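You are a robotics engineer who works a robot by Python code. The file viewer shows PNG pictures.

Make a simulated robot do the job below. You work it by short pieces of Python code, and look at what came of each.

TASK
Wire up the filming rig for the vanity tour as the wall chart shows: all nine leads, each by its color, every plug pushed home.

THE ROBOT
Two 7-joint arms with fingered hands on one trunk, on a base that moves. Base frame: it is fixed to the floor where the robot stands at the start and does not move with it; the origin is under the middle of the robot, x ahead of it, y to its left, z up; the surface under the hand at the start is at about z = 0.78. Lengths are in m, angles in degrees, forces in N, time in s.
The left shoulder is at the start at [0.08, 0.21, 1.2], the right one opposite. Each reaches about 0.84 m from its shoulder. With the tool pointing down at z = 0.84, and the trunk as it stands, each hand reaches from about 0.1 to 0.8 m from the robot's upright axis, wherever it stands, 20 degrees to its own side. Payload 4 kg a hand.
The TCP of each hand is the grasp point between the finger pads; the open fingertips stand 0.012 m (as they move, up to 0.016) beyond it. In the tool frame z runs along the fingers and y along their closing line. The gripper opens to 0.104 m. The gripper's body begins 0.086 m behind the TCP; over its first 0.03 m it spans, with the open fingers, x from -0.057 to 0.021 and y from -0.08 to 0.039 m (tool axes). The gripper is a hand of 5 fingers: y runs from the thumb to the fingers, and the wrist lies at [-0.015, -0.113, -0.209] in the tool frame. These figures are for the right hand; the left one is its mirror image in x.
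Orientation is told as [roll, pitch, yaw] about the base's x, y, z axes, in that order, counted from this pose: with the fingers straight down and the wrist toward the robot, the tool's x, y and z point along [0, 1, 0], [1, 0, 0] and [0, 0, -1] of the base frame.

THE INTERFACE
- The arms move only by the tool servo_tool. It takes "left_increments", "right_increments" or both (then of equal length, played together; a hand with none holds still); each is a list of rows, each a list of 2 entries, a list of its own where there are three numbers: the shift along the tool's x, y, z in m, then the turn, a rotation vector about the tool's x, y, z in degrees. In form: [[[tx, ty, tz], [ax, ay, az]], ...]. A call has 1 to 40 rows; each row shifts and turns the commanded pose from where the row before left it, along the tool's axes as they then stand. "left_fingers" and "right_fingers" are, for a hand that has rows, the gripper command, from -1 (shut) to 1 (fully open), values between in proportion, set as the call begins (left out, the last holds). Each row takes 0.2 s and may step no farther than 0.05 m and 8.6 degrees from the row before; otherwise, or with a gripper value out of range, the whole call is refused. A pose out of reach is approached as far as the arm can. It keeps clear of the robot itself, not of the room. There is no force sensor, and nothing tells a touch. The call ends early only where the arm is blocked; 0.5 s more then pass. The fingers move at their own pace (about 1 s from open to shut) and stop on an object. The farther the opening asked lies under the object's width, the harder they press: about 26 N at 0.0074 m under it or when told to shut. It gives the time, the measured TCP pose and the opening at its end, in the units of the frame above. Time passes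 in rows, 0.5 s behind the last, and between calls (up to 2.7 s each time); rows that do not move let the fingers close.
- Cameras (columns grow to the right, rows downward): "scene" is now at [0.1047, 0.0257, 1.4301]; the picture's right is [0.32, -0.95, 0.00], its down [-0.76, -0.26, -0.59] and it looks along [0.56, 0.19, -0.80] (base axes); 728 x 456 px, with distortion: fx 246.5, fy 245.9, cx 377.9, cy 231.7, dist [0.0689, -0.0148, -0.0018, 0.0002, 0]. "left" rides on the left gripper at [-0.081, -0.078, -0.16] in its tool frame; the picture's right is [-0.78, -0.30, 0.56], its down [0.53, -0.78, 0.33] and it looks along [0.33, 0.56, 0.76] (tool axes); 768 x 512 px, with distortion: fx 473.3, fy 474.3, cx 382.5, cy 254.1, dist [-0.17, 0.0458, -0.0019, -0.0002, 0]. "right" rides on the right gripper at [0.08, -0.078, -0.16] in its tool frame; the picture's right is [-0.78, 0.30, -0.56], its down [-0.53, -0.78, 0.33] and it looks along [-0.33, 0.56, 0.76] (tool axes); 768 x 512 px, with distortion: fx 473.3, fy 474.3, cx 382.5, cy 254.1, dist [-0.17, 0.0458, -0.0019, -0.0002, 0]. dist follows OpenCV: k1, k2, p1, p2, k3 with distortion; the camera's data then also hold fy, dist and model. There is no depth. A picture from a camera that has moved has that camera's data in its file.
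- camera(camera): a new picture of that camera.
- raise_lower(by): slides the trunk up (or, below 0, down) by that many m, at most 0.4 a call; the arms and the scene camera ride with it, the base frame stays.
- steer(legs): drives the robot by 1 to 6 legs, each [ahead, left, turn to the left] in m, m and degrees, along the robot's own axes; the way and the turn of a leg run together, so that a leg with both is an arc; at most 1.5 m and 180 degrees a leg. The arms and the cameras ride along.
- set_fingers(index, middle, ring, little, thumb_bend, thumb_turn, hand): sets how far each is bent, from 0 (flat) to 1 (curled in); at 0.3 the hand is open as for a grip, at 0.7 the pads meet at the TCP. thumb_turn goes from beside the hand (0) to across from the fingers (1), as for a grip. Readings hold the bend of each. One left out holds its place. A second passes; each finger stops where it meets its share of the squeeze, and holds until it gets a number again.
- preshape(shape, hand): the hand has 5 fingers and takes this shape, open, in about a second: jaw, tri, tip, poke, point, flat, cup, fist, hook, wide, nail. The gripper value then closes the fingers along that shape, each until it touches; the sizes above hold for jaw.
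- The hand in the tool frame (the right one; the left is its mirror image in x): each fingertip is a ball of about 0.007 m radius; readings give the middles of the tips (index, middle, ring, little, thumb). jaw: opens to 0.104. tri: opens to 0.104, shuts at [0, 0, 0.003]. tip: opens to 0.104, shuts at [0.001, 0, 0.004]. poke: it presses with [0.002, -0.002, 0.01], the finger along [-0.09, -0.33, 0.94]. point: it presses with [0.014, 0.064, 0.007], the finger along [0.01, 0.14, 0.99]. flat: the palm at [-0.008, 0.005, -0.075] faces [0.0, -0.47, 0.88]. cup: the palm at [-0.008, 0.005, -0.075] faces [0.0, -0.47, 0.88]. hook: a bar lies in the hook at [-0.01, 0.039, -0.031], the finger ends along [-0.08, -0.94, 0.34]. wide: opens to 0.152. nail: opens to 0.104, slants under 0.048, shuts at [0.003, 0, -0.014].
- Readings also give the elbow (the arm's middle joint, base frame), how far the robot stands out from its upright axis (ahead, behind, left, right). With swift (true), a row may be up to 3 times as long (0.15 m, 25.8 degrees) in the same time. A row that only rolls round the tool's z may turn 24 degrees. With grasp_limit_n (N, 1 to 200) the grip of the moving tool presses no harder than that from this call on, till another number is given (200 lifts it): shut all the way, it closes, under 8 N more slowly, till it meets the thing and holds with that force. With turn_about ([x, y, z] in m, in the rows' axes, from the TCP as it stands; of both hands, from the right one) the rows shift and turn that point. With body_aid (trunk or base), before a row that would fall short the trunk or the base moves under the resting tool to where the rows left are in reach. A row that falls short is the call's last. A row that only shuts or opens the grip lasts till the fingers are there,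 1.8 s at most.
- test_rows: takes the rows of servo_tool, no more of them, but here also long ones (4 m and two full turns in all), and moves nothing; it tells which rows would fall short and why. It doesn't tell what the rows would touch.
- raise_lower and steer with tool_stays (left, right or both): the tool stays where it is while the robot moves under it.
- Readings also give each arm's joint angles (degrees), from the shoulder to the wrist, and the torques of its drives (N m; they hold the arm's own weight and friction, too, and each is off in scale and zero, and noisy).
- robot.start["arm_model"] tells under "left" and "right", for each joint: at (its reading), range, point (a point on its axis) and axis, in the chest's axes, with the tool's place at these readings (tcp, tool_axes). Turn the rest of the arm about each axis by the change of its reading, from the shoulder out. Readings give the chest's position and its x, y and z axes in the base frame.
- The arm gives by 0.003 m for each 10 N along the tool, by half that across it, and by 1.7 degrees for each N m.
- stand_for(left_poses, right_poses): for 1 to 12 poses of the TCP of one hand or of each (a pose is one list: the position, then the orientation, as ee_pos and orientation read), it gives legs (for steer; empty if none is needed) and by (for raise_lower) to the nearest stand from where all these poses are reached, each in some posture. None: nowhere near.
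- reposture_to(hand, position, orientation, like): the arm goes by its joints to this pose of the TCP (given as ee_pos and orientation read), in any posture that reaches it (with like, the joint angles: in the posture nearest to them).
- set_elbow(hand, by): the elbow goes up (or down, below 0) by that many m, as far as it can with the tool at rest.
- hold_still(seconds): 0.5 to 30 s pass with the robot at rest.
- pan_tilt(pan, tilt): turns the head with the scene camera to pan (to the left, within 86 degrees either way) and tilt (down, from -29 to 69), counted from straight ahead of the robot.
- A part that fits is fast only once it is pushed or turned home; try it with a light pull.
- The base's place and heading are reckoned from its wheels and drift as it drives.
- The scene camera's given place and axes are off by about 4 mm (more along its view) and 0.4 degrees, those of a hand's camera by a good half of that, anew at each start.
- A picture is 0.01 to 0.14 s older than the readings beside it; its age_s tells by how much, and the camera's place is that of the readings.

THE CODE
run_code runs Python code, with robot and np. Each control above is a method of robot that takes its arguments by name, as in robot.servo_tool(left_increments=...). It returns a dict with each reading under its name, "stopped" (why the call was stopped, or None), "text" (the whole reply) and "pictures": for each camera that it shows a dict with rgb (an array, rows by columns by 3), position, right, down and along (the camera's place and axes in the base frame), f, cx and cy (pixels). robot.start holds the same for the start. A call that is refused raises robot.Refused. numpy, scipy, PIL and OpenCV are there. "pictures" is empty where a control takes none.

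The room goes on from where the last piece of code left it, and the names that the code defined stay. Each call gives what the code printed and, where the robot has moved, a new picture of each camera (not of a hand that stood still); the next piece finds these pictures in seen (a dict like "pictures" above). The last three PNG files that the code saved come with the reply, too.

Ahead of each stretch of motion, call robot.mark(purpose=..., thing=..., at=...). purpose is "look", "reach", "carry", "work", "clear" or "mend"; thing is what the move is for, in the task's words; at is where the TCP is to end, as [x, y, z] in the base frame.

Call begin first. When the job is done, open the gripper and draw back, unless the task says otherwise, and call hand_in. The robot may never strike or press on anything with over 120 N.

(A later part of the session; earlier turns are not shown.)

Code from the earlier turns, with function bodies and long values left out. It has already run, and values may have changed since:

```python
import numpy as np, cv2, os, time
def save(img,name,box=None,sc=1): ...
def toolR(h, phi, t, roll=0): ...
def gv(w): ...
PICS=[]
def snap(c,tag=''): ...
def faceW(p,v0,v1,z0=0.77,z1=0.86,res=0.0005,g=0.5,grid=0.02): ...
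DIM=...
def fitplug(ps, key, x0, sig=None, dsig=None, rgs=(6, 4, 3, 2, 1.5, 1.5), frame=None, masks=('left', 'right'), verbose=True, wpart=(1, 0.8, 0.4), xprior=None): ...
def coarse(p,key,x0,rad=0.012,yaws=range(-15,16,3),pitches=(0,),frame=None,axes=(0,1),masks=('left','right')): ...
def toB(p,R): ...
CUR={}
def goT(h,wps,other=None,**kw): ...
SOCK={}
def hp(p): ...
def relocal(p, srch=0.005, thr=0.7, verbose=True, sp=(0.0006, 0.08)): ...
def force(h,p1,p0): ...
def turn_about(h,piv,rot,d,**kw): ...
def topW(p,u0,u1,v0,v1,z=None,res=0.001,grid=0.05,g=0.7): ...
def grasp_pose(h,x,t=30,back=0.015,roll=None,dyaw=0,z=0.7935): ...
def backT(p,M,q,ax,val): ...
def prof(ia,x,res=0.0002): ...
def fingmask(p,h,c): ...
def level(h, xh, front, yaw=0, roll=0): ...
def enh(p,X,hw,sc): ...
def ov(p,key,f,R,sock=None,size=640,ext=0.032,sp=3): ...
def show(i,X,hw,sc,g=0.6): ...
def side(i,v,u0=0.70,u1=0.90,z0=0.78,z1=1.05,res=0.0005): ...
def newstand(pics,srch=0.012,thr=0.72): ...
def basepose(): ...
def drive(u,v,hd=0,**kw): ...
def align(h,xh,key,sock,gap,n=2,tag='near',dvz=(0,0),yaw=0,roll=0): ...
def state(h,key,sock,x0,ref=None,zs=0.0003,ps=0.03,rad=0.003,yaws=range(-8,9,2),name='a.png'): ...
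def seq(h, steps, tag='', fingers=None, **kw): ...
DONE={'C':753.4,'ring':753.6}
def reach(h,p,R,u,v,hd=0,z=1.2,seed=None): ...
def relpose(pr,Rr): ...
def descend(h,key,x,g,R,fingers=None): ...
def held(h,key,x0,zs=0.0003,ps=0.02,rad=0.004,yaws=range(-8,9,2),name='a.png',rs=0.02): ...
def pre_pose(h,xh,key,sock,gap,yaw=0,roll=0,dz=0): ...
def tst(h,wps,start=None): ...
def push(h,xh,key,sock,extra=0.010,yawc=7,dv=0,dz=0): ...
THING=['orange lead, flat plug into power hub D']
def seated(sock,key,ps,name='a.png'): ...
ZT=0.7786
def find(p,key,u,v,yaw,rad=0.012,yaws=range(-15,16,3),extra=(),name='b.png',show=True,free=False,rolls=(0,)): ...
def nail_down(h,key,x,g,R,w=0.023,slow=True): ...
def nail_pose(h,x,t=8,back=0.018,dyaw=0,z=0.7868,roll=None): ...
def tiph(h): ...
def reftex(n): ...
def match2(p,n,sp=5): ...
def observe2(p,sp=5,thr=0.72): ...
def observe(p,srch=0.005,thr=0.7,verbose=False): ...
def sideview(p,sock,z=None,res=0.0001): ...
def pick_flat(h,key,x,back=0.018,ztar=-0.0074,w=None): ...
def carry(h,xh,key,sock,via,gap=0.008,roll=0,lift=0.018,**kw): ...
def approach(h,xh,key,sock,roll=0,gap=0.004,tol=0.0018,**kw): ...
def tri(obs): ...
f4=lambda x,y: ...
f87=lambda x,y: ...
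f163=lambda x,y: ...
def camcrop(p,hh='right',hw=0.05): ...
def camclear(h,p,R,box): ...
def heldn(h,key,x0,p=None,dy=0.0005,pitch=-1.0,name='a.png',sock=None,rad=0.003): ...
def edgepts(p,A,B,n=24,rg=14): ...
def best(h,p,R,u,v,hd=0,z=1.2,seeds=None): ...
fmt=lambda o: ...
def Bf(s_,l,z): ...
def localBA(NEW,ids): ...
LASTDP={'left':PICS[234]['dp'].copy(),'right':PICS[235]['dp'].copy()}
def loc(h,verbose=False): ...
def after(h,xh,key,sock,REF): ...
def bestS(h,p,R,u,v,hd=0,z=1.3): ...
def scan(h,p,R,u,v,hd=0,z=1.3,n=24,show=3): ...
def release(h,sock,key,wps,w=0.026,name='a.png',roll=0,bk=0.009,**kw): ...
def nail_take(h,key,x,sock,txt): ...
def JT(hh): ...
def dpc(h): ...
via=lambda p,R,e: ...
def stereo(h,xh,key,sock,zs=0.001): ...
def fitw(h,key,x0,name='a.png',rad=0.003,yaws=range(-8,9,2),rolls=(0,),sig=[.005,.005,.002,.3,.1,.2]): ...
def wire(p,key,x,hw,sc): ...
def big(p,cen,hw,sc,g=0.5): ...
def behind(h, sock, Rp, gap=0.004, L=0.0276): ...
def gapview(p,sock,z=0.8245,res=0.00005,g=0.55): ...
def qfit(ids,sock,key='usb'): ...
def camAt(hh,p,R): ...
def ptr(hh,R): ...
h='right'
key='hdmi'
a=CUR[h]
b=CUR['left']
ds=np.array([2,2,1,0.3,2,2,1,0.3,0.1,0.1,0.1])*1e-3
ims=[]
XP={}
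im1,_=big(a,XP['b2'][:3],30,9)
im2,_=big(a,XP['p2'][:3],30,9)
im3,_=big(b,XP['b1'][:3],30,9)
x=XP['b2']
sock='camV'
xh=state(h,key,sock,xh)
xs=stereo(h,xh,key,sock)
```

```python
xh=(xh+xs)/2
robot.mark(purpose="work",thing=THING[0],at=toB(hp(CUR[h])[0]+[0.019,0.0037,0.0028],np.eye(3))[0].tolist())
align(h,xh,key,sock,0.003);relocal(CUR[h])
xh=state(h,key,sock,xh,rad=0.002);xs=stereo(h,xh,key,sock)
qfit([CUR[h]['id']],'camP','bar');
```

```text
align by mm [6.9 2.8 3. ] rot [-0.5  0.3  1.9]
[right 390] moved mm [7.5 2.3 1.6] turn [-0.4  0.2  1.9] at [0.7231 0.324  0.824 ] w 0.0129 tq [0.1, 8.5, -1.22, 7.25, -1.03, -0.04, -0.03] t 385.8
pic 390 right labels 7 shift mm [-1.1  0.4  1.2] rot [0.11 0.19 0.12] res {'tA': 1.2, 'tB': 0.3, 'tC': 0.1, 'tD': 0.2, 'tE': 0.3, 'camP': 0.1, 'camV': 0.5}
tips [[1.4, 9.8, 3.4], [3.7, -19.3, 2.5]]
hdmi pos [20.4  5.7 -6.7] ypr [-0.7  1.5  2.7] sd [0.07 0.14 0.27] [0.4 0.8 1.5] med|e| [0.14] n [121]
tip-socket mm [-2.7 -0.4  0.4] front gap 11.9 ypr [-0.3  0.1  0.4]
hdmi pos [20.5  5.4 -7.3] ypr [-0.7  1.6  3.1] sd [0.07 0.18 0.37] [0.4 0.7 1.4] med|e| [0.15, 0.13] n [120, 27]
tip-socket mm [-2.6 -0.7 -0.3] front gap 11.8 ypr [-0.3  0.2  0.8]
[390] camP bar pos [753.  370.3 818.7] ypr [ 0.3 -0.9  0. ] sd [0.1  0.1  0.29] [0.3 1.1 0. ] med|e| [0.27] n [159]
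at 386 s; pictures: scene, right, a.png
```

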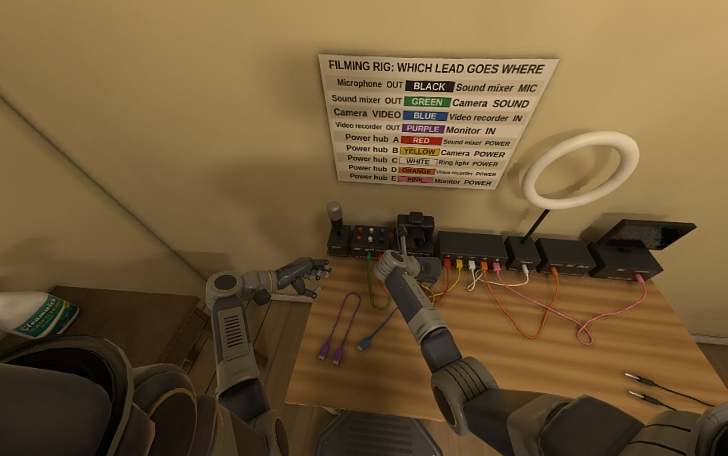

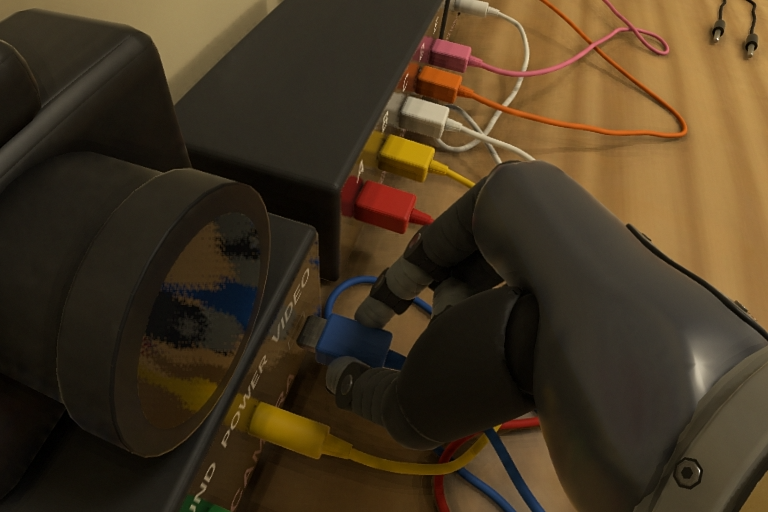

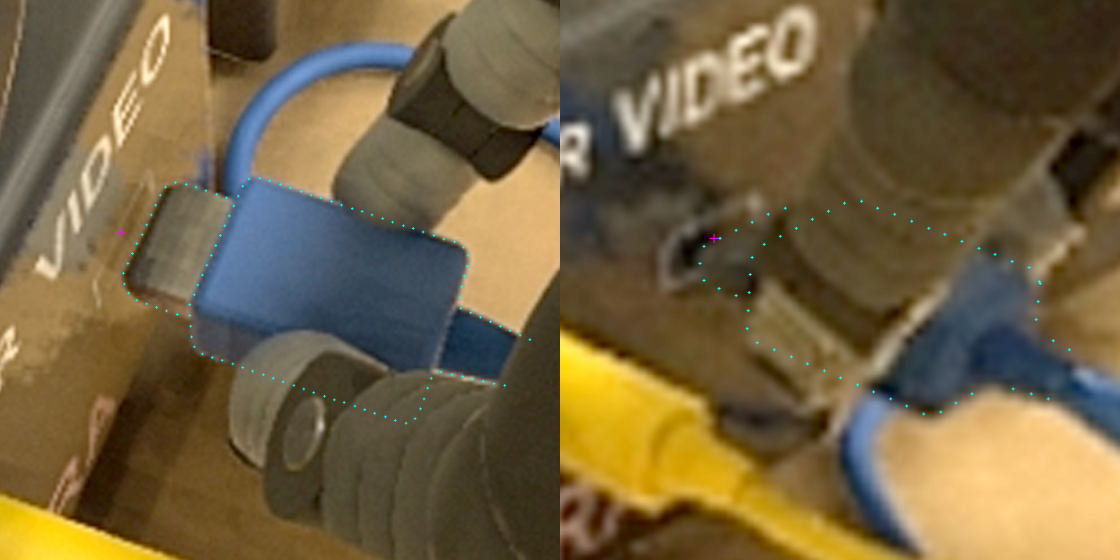

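```python
xh=(xh+xs)/2;REF=CUR[h]
seq(h,[([0.002,0.0006,0.0001],None,1),([0.0055,0,0],[0,0,-1.0],2,SOCK[sock])],tag='enter');relocal(CUR[h],verbose=False)
xh2=state(h,key,sock,xh,ref=REF,rad=0.002)
```

```text
[right 392] asked [7.4 1.1 0.1] moved [7.1 1.  1.1] turn [-0.1  0.2 -0.9] at [0.7302 0.325  0.8251] w 0.0122 t 387.2
tips [[1.4, 9.6, 4.5], [1.7, -19.2, 3.6]]
force on plug (u,v,z) [ 1.4 -0.1  0.2] resid [ 0.05  0.54 -0.34 -0.65 -0.03 -0.06  0.08]
hdmi pos [18.7  6.3 -7. ] ypr [1.7 1.6 2.7] sd [0.07 0.14 0.28] [0.4 0.7 1.5] med|e| [0.12] n [98]
tip-socket mm [ 2.2  0.8 -0.3] front gap 7.0 ypr [1.2 0.5 0.4]
at 387 s; pictures: scene, right, a.png
```

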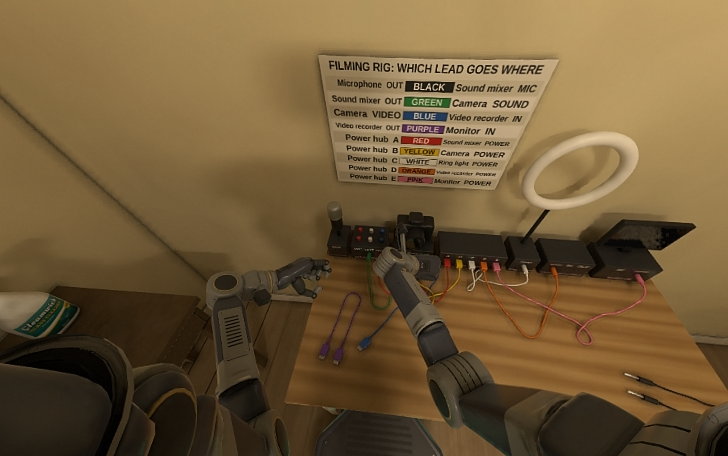

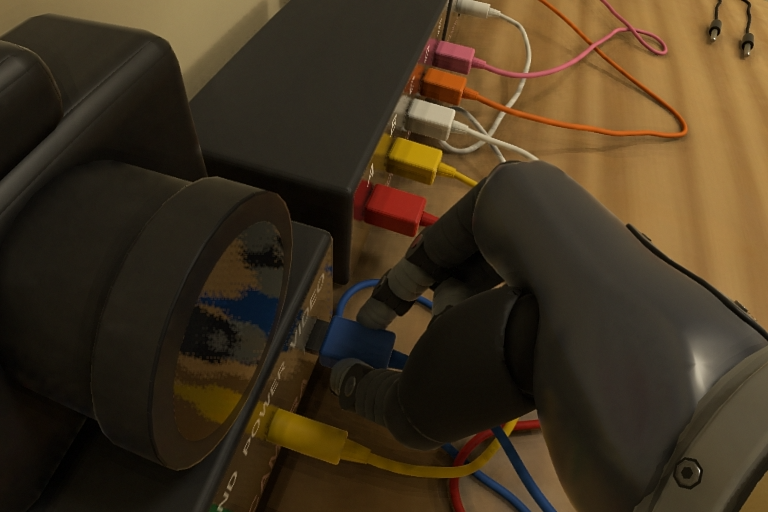

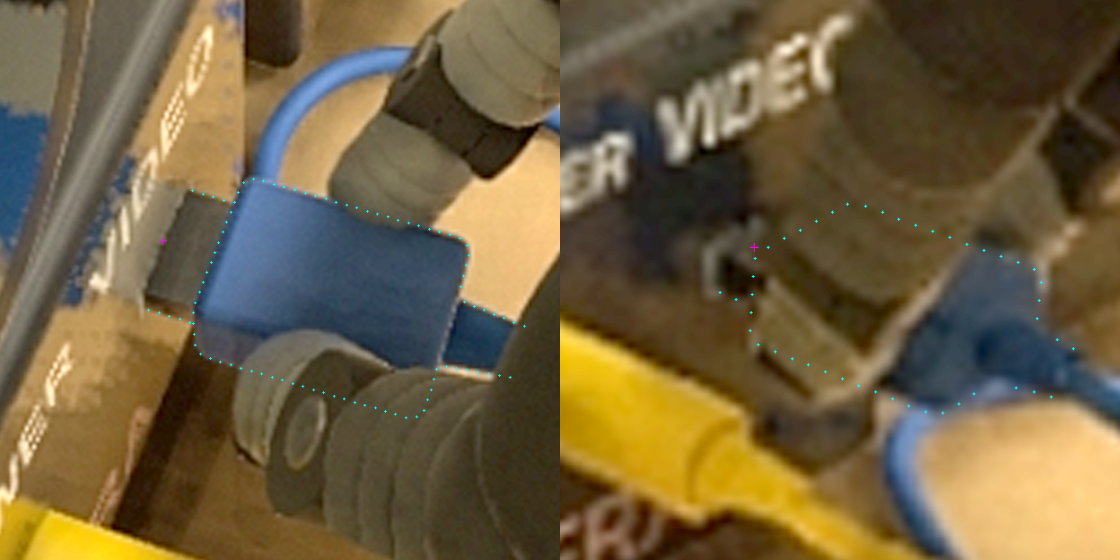

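```python
xh=xh2
seq(h,[([0.008,-0.0004,0],[0,0,-2.5],3,SOCK[sock]),([0.010,0,0],[0,0,-2.0],4,SOCK[sock]+[0.006,0,0])],tag='push');relocal(CUR[h],verbose=False)
xh2=state(h,key,sock,xh,ref=REF,rad=0.004)
save(np.hstack([gapview(CUR[h],'camV'),gapview(CUR[h],'camP',z=0.8240),gapview(CUR[h],'A')]),'b.png')
```

```text
[right 394] asked [17.7  1.4  0. ] moved [10.6  0.5  0.6] turn [-0.   0.3 -4.8] at [0.7408 0.3255 0.8257] w 0.0097 t 389.2
tips [[1.1, 10.5, 4.4], [-4.3, -16.8, 2.4]]
force on plug (u,v,z) [12.9 -0.5 -1.9] resid [ 0.34  0.95 -0.54 -0.83  0.02 -0.07 -0.  ]
hdmi pos [14.2  6.2 -7. ] ypr [5.5 1.3 2.6] sd [0.12 0.23 0.3 ] [1.  1.7 1.7] med|e| [0.15] n [39]
tip-socket mm [10.8  0.3  0.1] front gap -1.6 ypr [0.3 0.6 0.1]
at 389 s; pictures: scene, right, a.png, b.png
```

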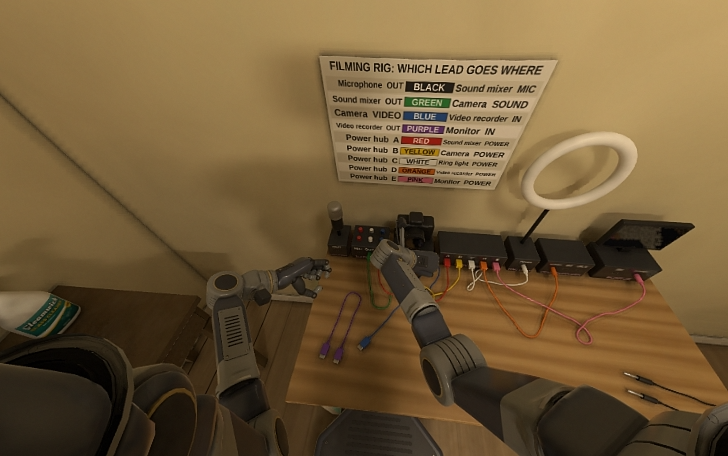

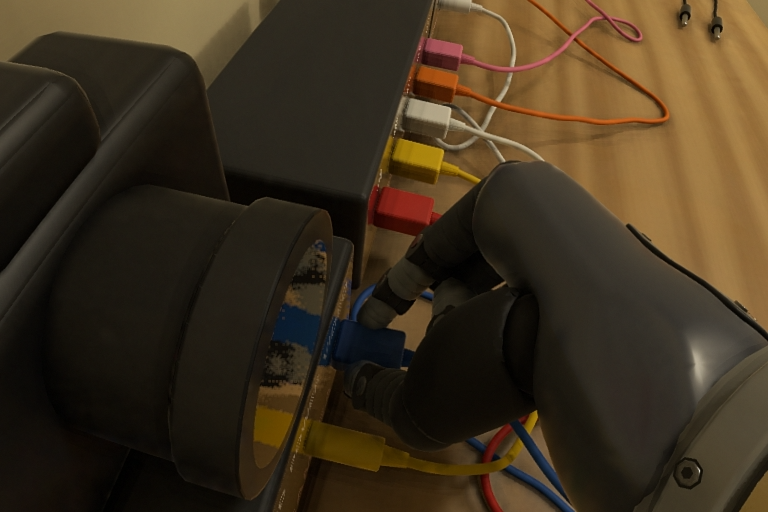

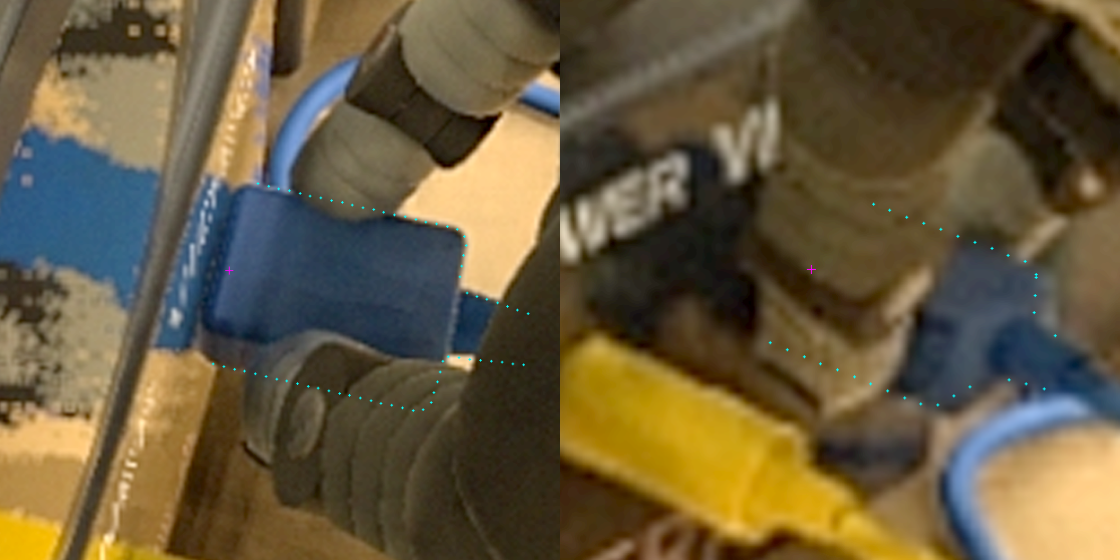

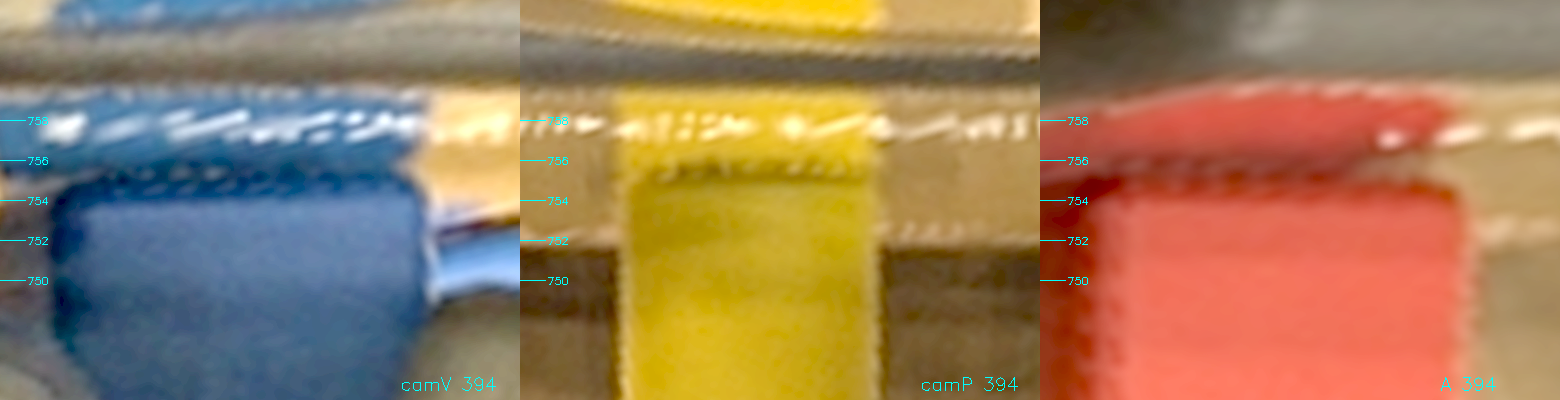

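```python
seq(h,[([-0.0125,0,0],[0,0,4.0],3,SOCK[sock])],tag='pull');print(loc(h));force(h,CUR[h],REF)
qfit([CUR[h]['id']],'camV','hdmi');qfit([CUR[h]['id']],'camP','bar');qfit([CUR[h]['id']],'A')
save(np.hstack([gapview(CUR[h],'camV'),gapview(CUR[h],'camP',z=0.8240),gapview(CUR[h],'A')]),'b.png')
s=snap('scene','plan');relocal(s,verbose=False)
save(topW(s,0.35,0.80,0.15,0.72,res=0.0008),'a.png')
```

```text
[right 396] asked [-12.2  -0.9   0. ] moved [-2.7 -0.8 -0.3] turn [ 0.4 -0.8  4.2] at [0.7382 0.3247 0.8253] w 0.0096 t 390.2
4
force on plug (u,v,z) [-4.3  0.8  0.4] resid [ 0.09  0.35 -0.3  -0.42 -0.04 -0.03 -0.02]
[396] camV hdmi pos [753.6 330.2 818.4] ypr [ 1.4 -1.  -5.4] sd [0.13 0.18 0.29] [1.2 2.2 2.4] med|e| [0.17] n [57]
[396] camP bar pos [752.9 370.2 818.6] ypr [-0.   1.2  0. ] sd [0.19 0.09 0.28] [0.5 1.8 0. ] med|e| [0.13] n [161]
[396] A usb pos [753.4 250.8 818.5] ypr [ 2.2 -4.3 -1.6] sd [0.1  0.29 0.29] [1.  1.2 1.6] med|e| [0.1] n [96]
at 390 s; pictures: scene, right, b.png, a.png
```

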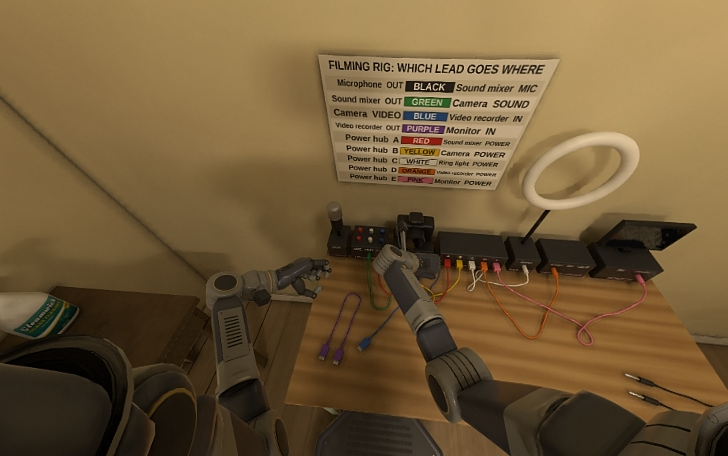

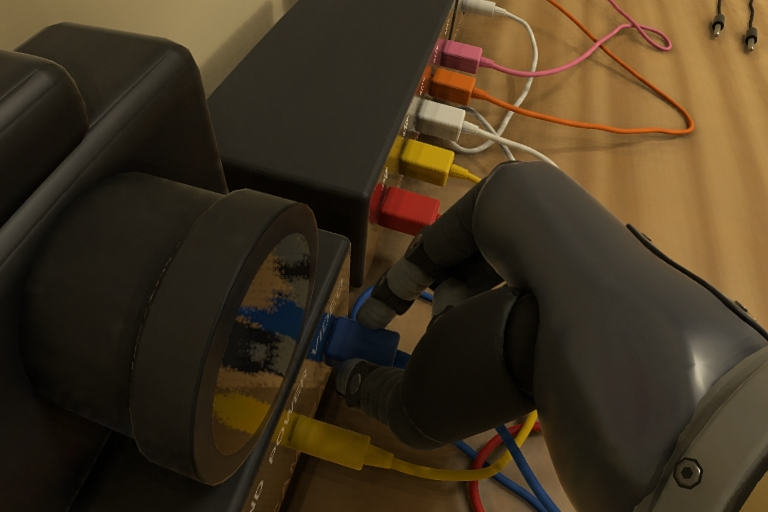

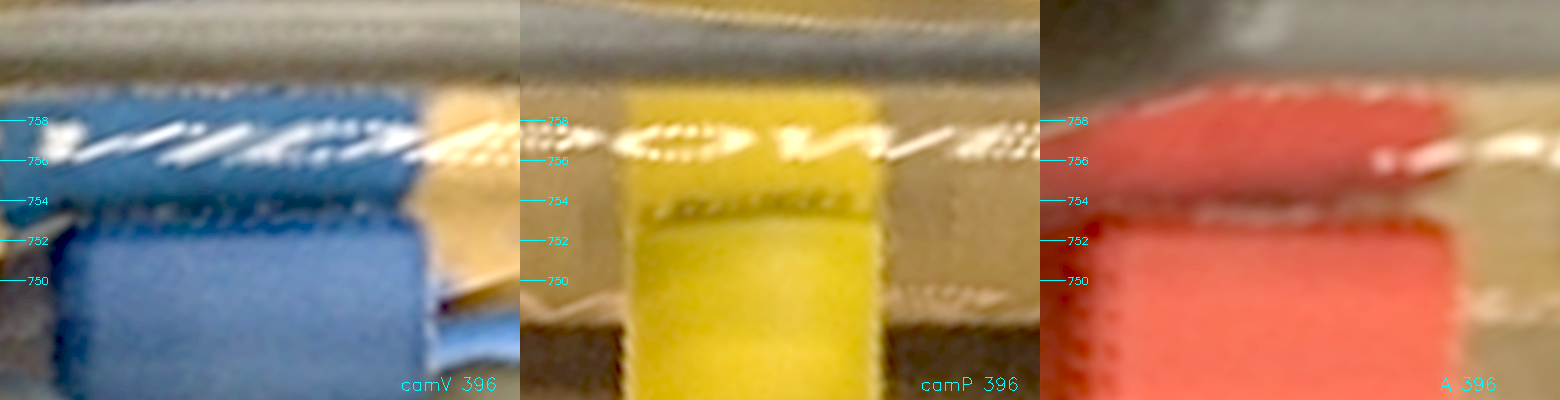

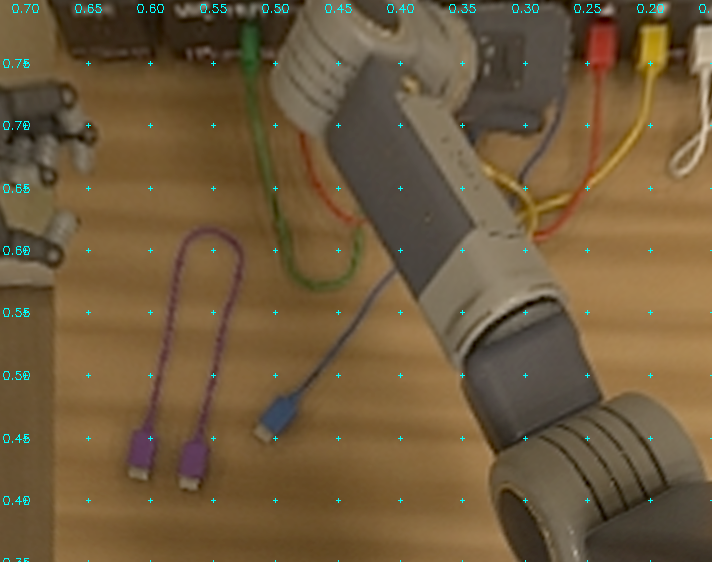

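```python
DONE['camV']=753.6;DONE['camP']=753.0
g,R=grasp_pose(h,XP['b1'],back=0.018)
p,R0=hp(CUR[h])
W=[(p+[0.001,0,0.0008],R0,0.0005),(p+[-0.012,0,0.028],R0,0.012),(np.array([0.63,0.36,0.88]),toolR(h,40,30,0)),(np.array([0.53,0.44,0.865]),toolR(h,105,30,0)),(g+[0,0,0.045],R)]
robot.mark(purpose="reach",thing='blue lead, second plug',at=toB(g,R)[0].tolist())
goT(h,W,fingers=gv(0.029),tag='hover')
loc('left');print(loc(h))
qfit([CUR['left']['id']],'camV','hdmi')
x=find(CUR[h],key,0.4525,0.5086,140,extra=[CUR['left']])
s=snap('scene','plan');relocal(s,verbose=False)
save(np.hstack([topW(s,0.40,0.80,0.15,0.55,res=0.0006),topW(CUR['left'],0.40,0.80,0.15,0.55,res=0.0006)]),'a.png')
```

```text
[right 399] rows 25 err mm [-5.3  3.3  0.5] deg 0.46 at [0.4624 0.4991 0.839 ] w 0.0292 q [-48, -3, 22, 91, 44, -66, -25] elb [0.2 0.2 1. ] t 395.5
4
[398] camV hdmi pos [753.7 329.7 818.5] ypr [ 0.  -0.2 -2.4] sd [0.58 0.76 0.29] [2.3 1.4 2.2] med|e| [0.13] n [50]
hdmi pos [452.4 509.3 783.7] ypr [140.4  -0.6  -0.2] sd [0.08 0.1  0.15] [0.3 0.5 0.8] med|e| [0.19, 0.36] n [90, 86]
at 396 s; pictures: scene, right, b.png, a.png
```

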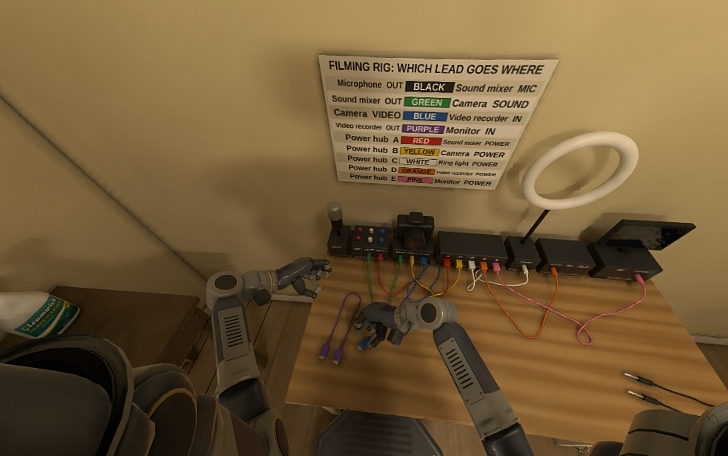

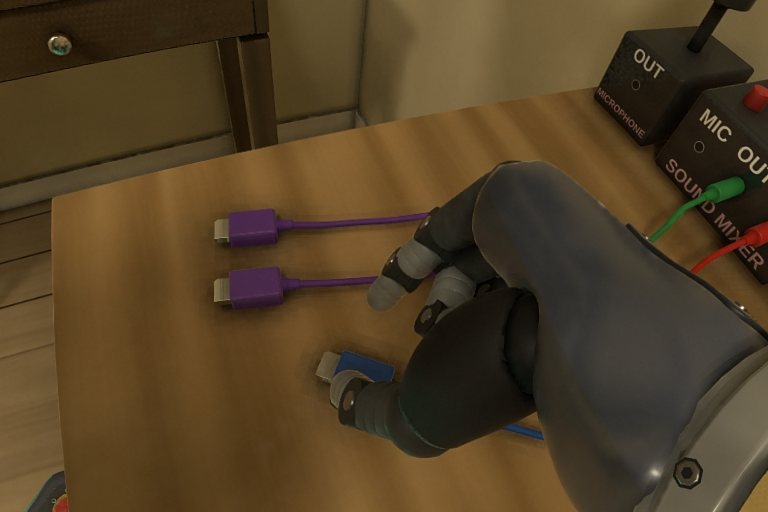

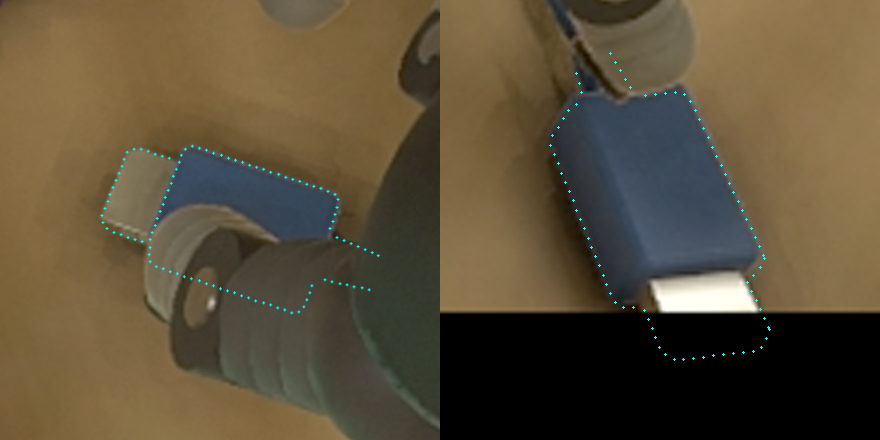

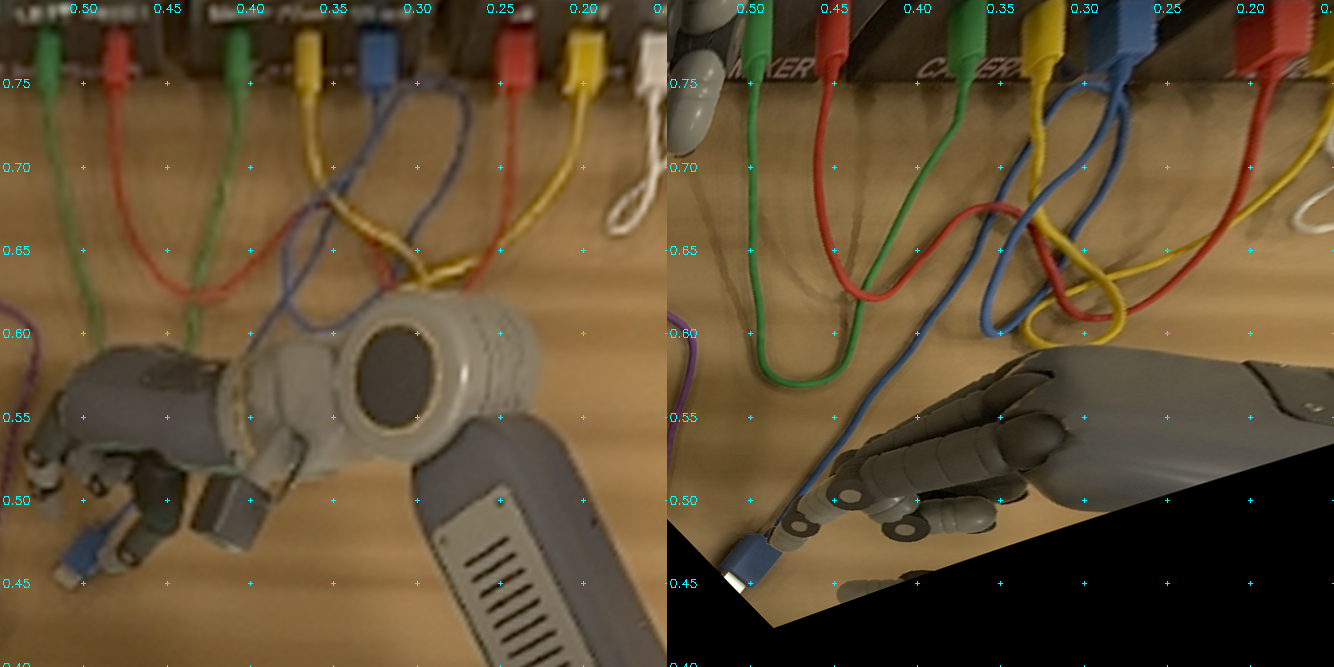

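```python
THING[0]='blue lead, second plug into Recorder IN';sock='recI'
x[2]=0.7846
xh=pick_flat(h,key,x)
p,R=hp(CUR[h])
W1=[(p+[0,0,0.018],R,0.009),(np.array([0.385,0.485,0.86]),toolR(h,130,30,0)),(np.array([0.40,0.32,0.905]),toolR(h,65,30,0)),(np.array([0.42,0.16,0.90]),toolR(h,15,30,0)),(np.array([0.43,-0.02,0.87]),toolR(h,0,30,0))]
print(tst(h,W1))
```

```text
[right 402] rows 5 err mm [ 3.8 -1.3  2. ] deg 0.19 at [0.4714 0.4953 0.7941] w 0.0296 q [-46, -2, 23, 81, 48, -60, -34] elb [0.21 0.21 1.  ] t 396.9
hdmi pos [453.  508.5 784.8] ypr [140.4  -0.1  -0.1] sd [0.08 0.15 0.27] [0.4 0.5 0.6] med|e| [0.24] n [182]
in hand [21.8  1.5 -8.3] [-0.1 -0.   1.5] tips [[-0.4, 21.5, 4.4], [-0.3, -22.7, 3.5]] tq [-0.51, 3.84, -0.79, 6.48, 0.16, 0.27, -0.01] z 0.7932
force on plug (u,v,z) [-0.3  1.5 -3. ] resid [ 0.21  1.07  0.2  -0.37 -0.04 -0.16 -0.02]
[right 404] w 0.0098 tips [[0.7, 11.7, 3.9], [0.6, -15.0, 2.6]] at [0.4696 0.4961 0.792 ] tq [-0.2, 3.18, -0.5, 6.76, 0.26, 0.46, -0.08] t 398.4
hdmi pos [21.1  2.9 -6.9] ypr [0.2 1.  1.7] sd [0.08 0.14 0.28] [0.4 0.7 1. ] med|e| [0.13] n [121]
   tips [[0.7, 11.7, 3.9], [0.6, -15.0, 2.6]]
(27, True, 'every row is in reach')
at 398 s; pictures: scene, right, a.png
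```

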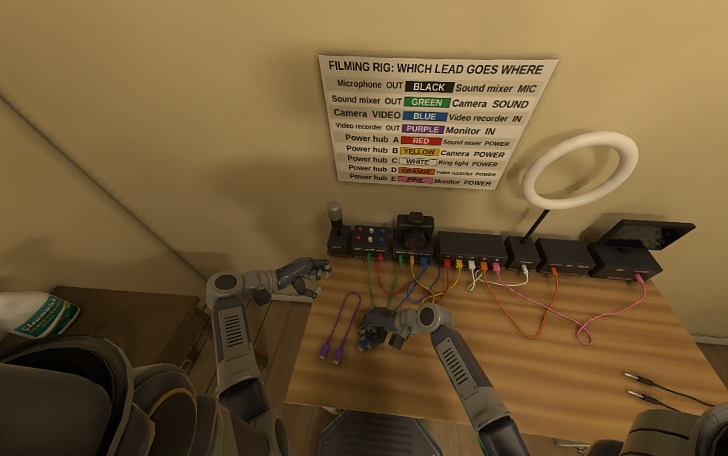

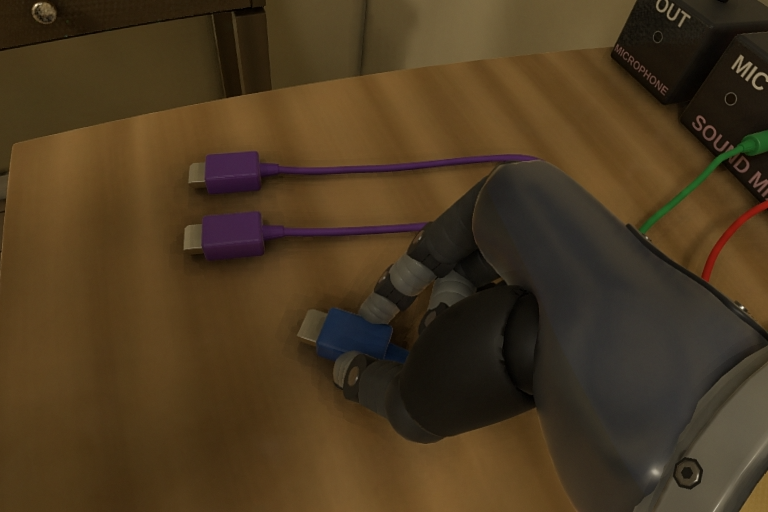

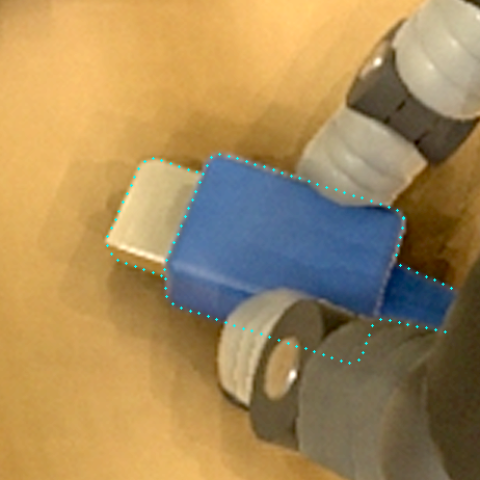

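```python
robot.mark(purpose="carry",thing='blue lead, second plug to Recorder IN',at=toB(SOCK['recI']+[-0.02,0,0.007],np.eye(3))[0].tolist())
W1=[(p+[0,0,0.018],R,0.009),(np.array([0.385,0.485,0.86]),toolR(h,130,30,0)),(np.array([0.39,0.32,0.905]),toolR(h,65,30,0)),(np.array([0.41,0.11,0.895]),toolR(h,8,30,0))]
goT(h,W1,tag='mid');loc(h);loc('left')
xh2=held(h,key,xh)
s=snap('scene','plan');relocal(s,verbose=False)
save(np.hstack([topW(s,0.36,0.80,0.0,0.50,res=0.0007),topW(CUR['left'],0.36,0.80,0.0,0.50,res=0.0007)]),'b.png');save(CUR['left']['rgb'],'c.png')
```

```text
[right 406] rows 23 err mm [ 0.3 -2.4 -0.4] deg 0.16 at [0.4103 0.1076 0.8946] w 0.0116 q [20, -52, 2, 127, -33, -37, 93] elb [0.   0.31 1.13] t 403.5
hdmi pos [21.8  2.  -6.8] ypr [-3.5 -0.6  1.5] sd [0.07 0.13 0.27] [0.4 0.7 1. ] med|e| [0.16] n [131]
   tips [[0.7, 11.7, 3.9], [2.1, -15.7, 3.8]]
at 404 s; pictures: scene, right, a.png, b.png, c.png
```

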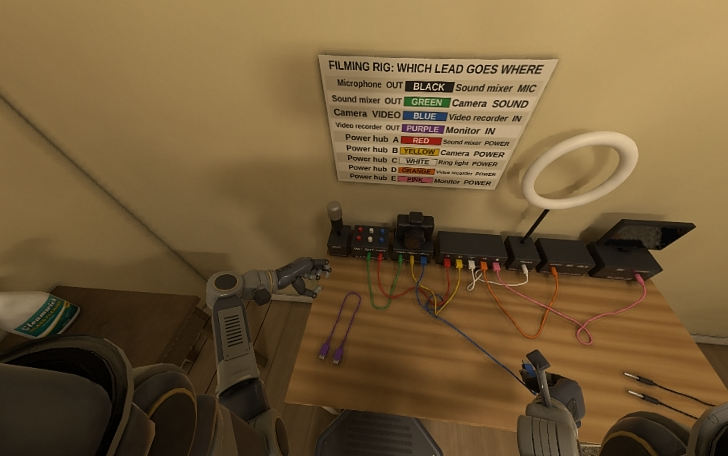

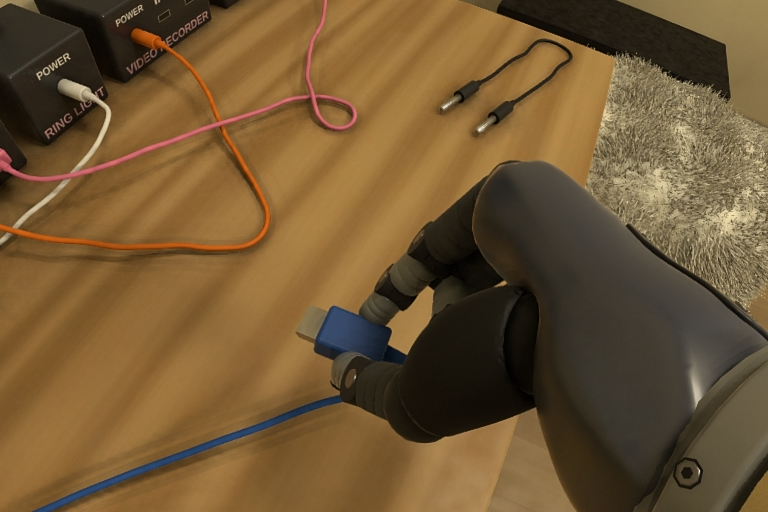

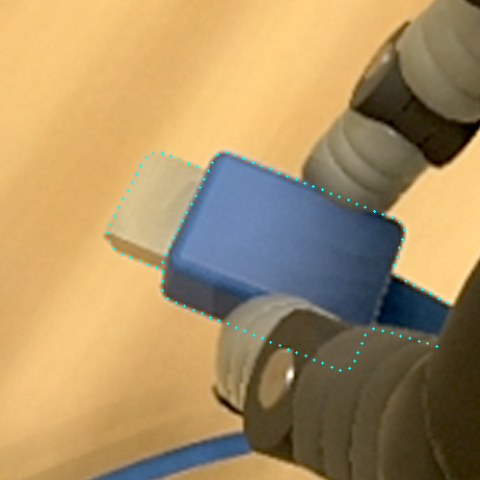

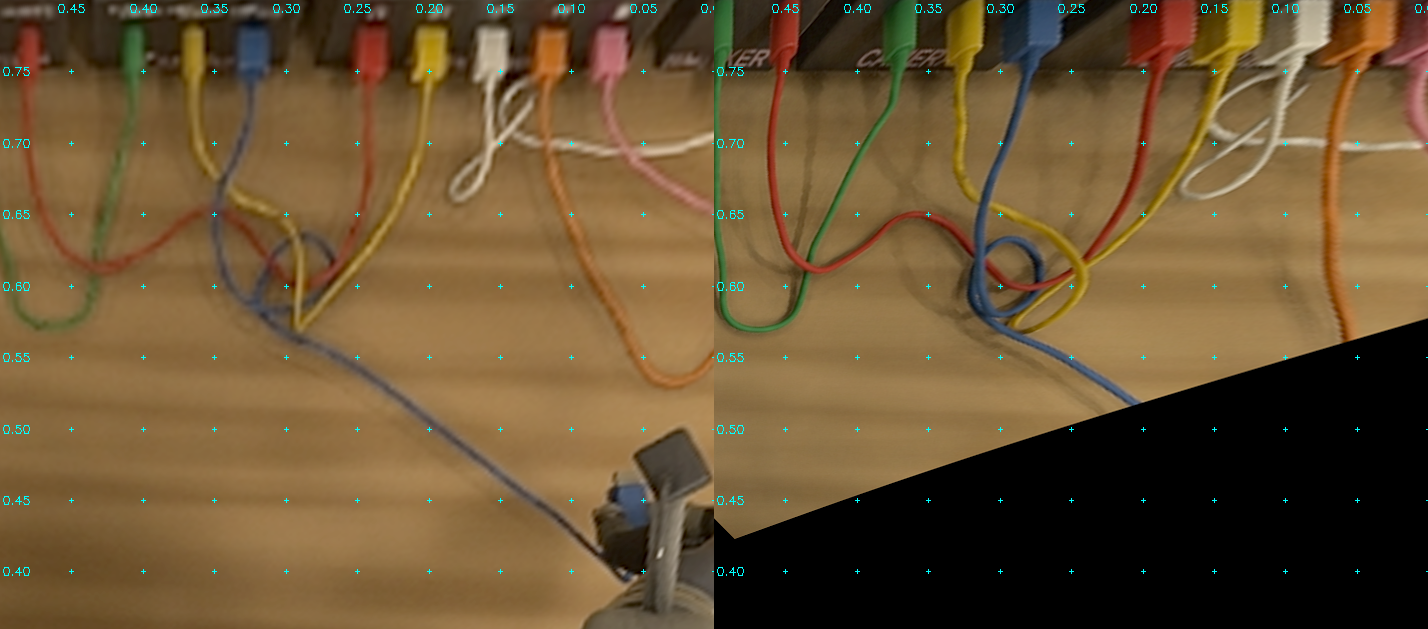

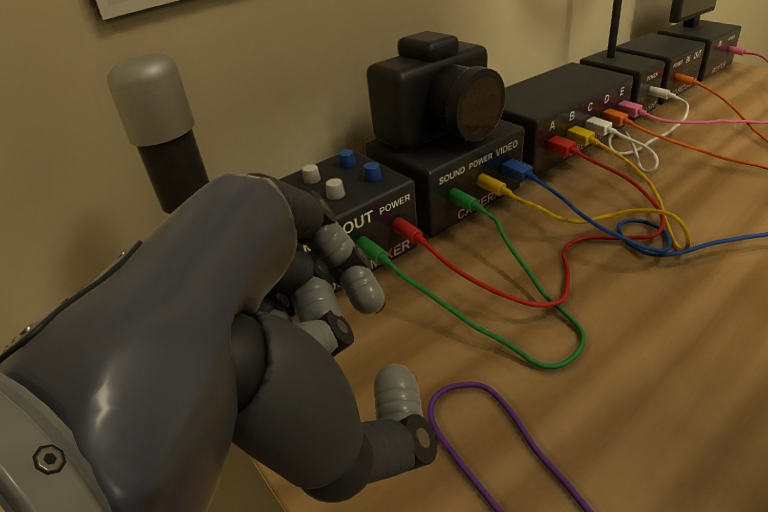

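```python
xh=xh2;REFC=CUR[h]
carry(h,xh,key,sock,lambda p,R,e:[(np.array([0.47,-0.04,0.885]),toolR(h,3,30,0)),(np.array([0.60,-0.125,0.87]),toolR(h,2,30,0))],gap=0.008,lift=0)
xh=state(h,key,sock,xh)
s=snap('scene','plan');relocal(s,verbose=False)
save(np.hstack([topW(s,0.45,0.80,-0.2,0.45,res=0.0007)]),'b.png');save(CUR['left']['rgb'],'c.png')
```

```text
[right 409] rows 15 err mm [-0.2  1.3  1.4] deg 0.37 at [ 0.7151 -0.1321  0.8272] w 0.0129 q [9, 38, 58, 52, -37, -29, 48] elb [0.41 0.22 1.06] t 408.0
pic 409 no labels
tips [[1.8, 11.8, 3.4], [2.4, -16.0, 2.8]]
hdmi pos [22.3  2.  -6.8] ypr [-1.8 -1.4  0.9] sd [0.08 0.13 0.28] [0.4 0.8 1.4] med|e| [0.19] n [126]
tip-socket mm [-7.6  1.5  1.7] front gap 16.8 ypr [ 1.6 -1.  -0.5]
at 408 s; pictures: scene, right, a.png, b.png, c.png
```

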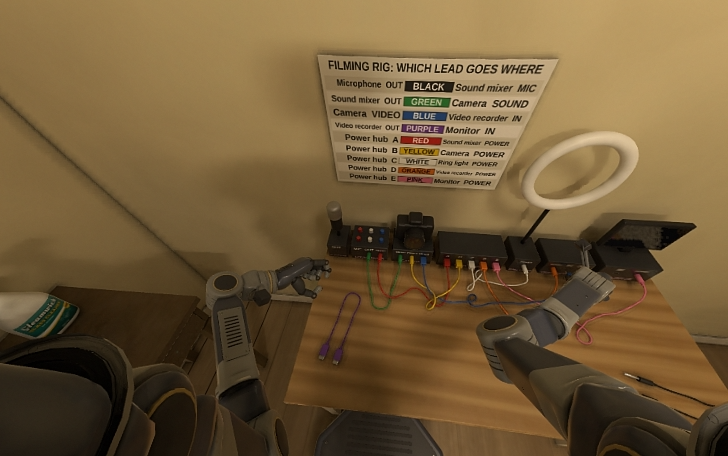

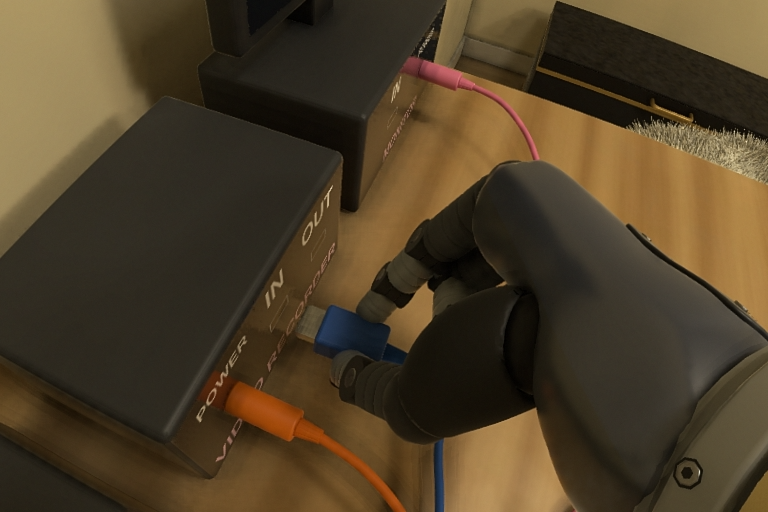

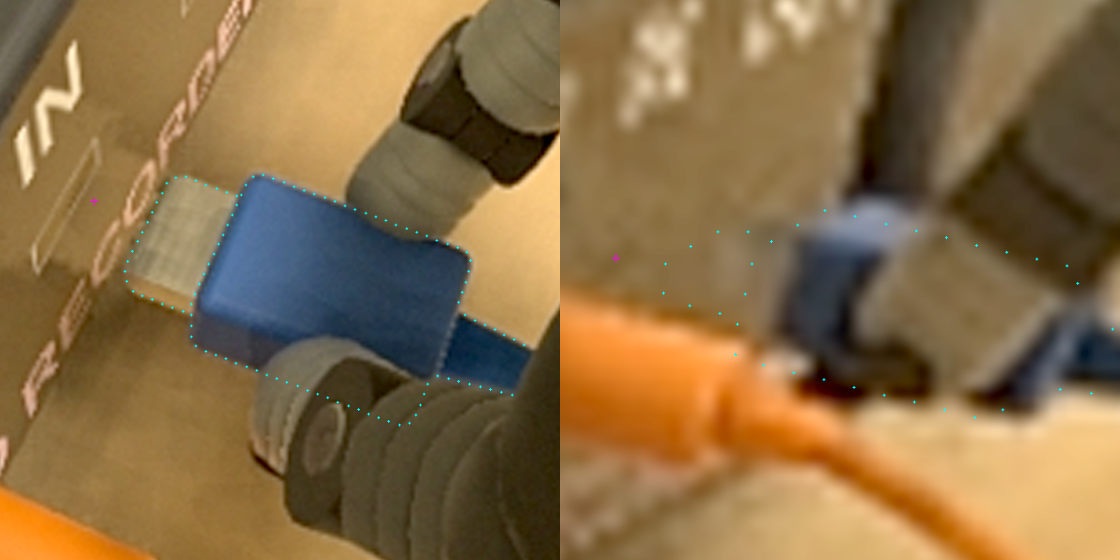

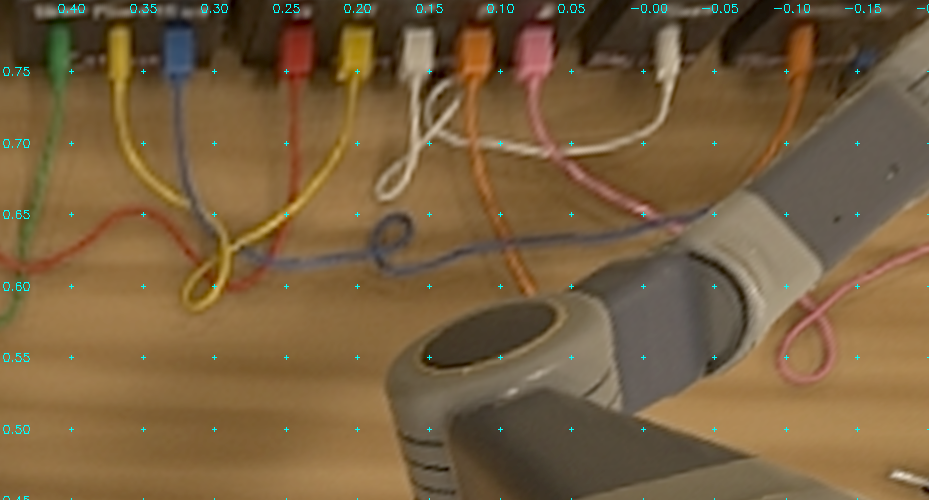

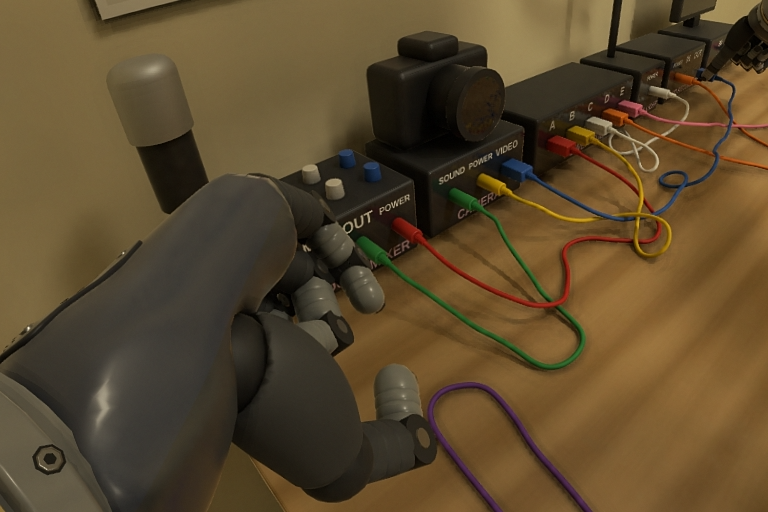

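```python
def loc(h,verbose=False):
    p=CUR[h];n=relocal(p,verbose=verbose)
    if n<3:
        dp0=p['dp'].copy();m=relocal(p,srch=0.012,verbose=verbose,sp=(0.0015,0.12))
        if m<=n: relocal(p,verbose=False)
        else: n=m
    if n>=2: LASTDP[h]=p['dp'].copy()
    elif n==0: p['dp']=LASTDP[h].copy()
    return n
print(loc(h,True),dpc(h))
xh=state(h,key,sock,xh,rad=0.002)
qfit([CUR[h]['id']],'recP','bar');qfit([CUR[h]['id']],'monP','bar');
```

```text
pic 409 no labels
pic 409 right labels 6 shift mm [-2.8 -1.2 -0. ] rot [0.03 0.18 0.11] res 0.56
6 [-0.0032 -0.0014  0.0001]
tips [[1.8, 11.8, 3.4], [2.4, -16.0, 2.8]]
hdmi pos [22.3  2.  -6.7] ypr [-1.7 -1.6  0.4] sd [0.08 0.13 0.28] [0.4 0.8 1.4] med|e| [0.17] n [127]
tip-socket mm [-10.8  -0.    1.9] front gap 20.0 ypr [ 1.5 -1.2 -1.1]
[409] recP bar pos [753.3 -90.  818.6] ypr [-1.  -1.1  0. ] sd [0.11 0.09 0.28] [0.3 1.1 0. ] med|e| [0.12] n [156]
[409] monP bar pos [ 753.5 -335.2  818.6] ypr [-0.1 -1.5 -0. ] sd [0.24 0.5  0.29] [2.  1.3 0. ] med|e| [0.12] n [84]
at 408 s; pictures: a.png
```

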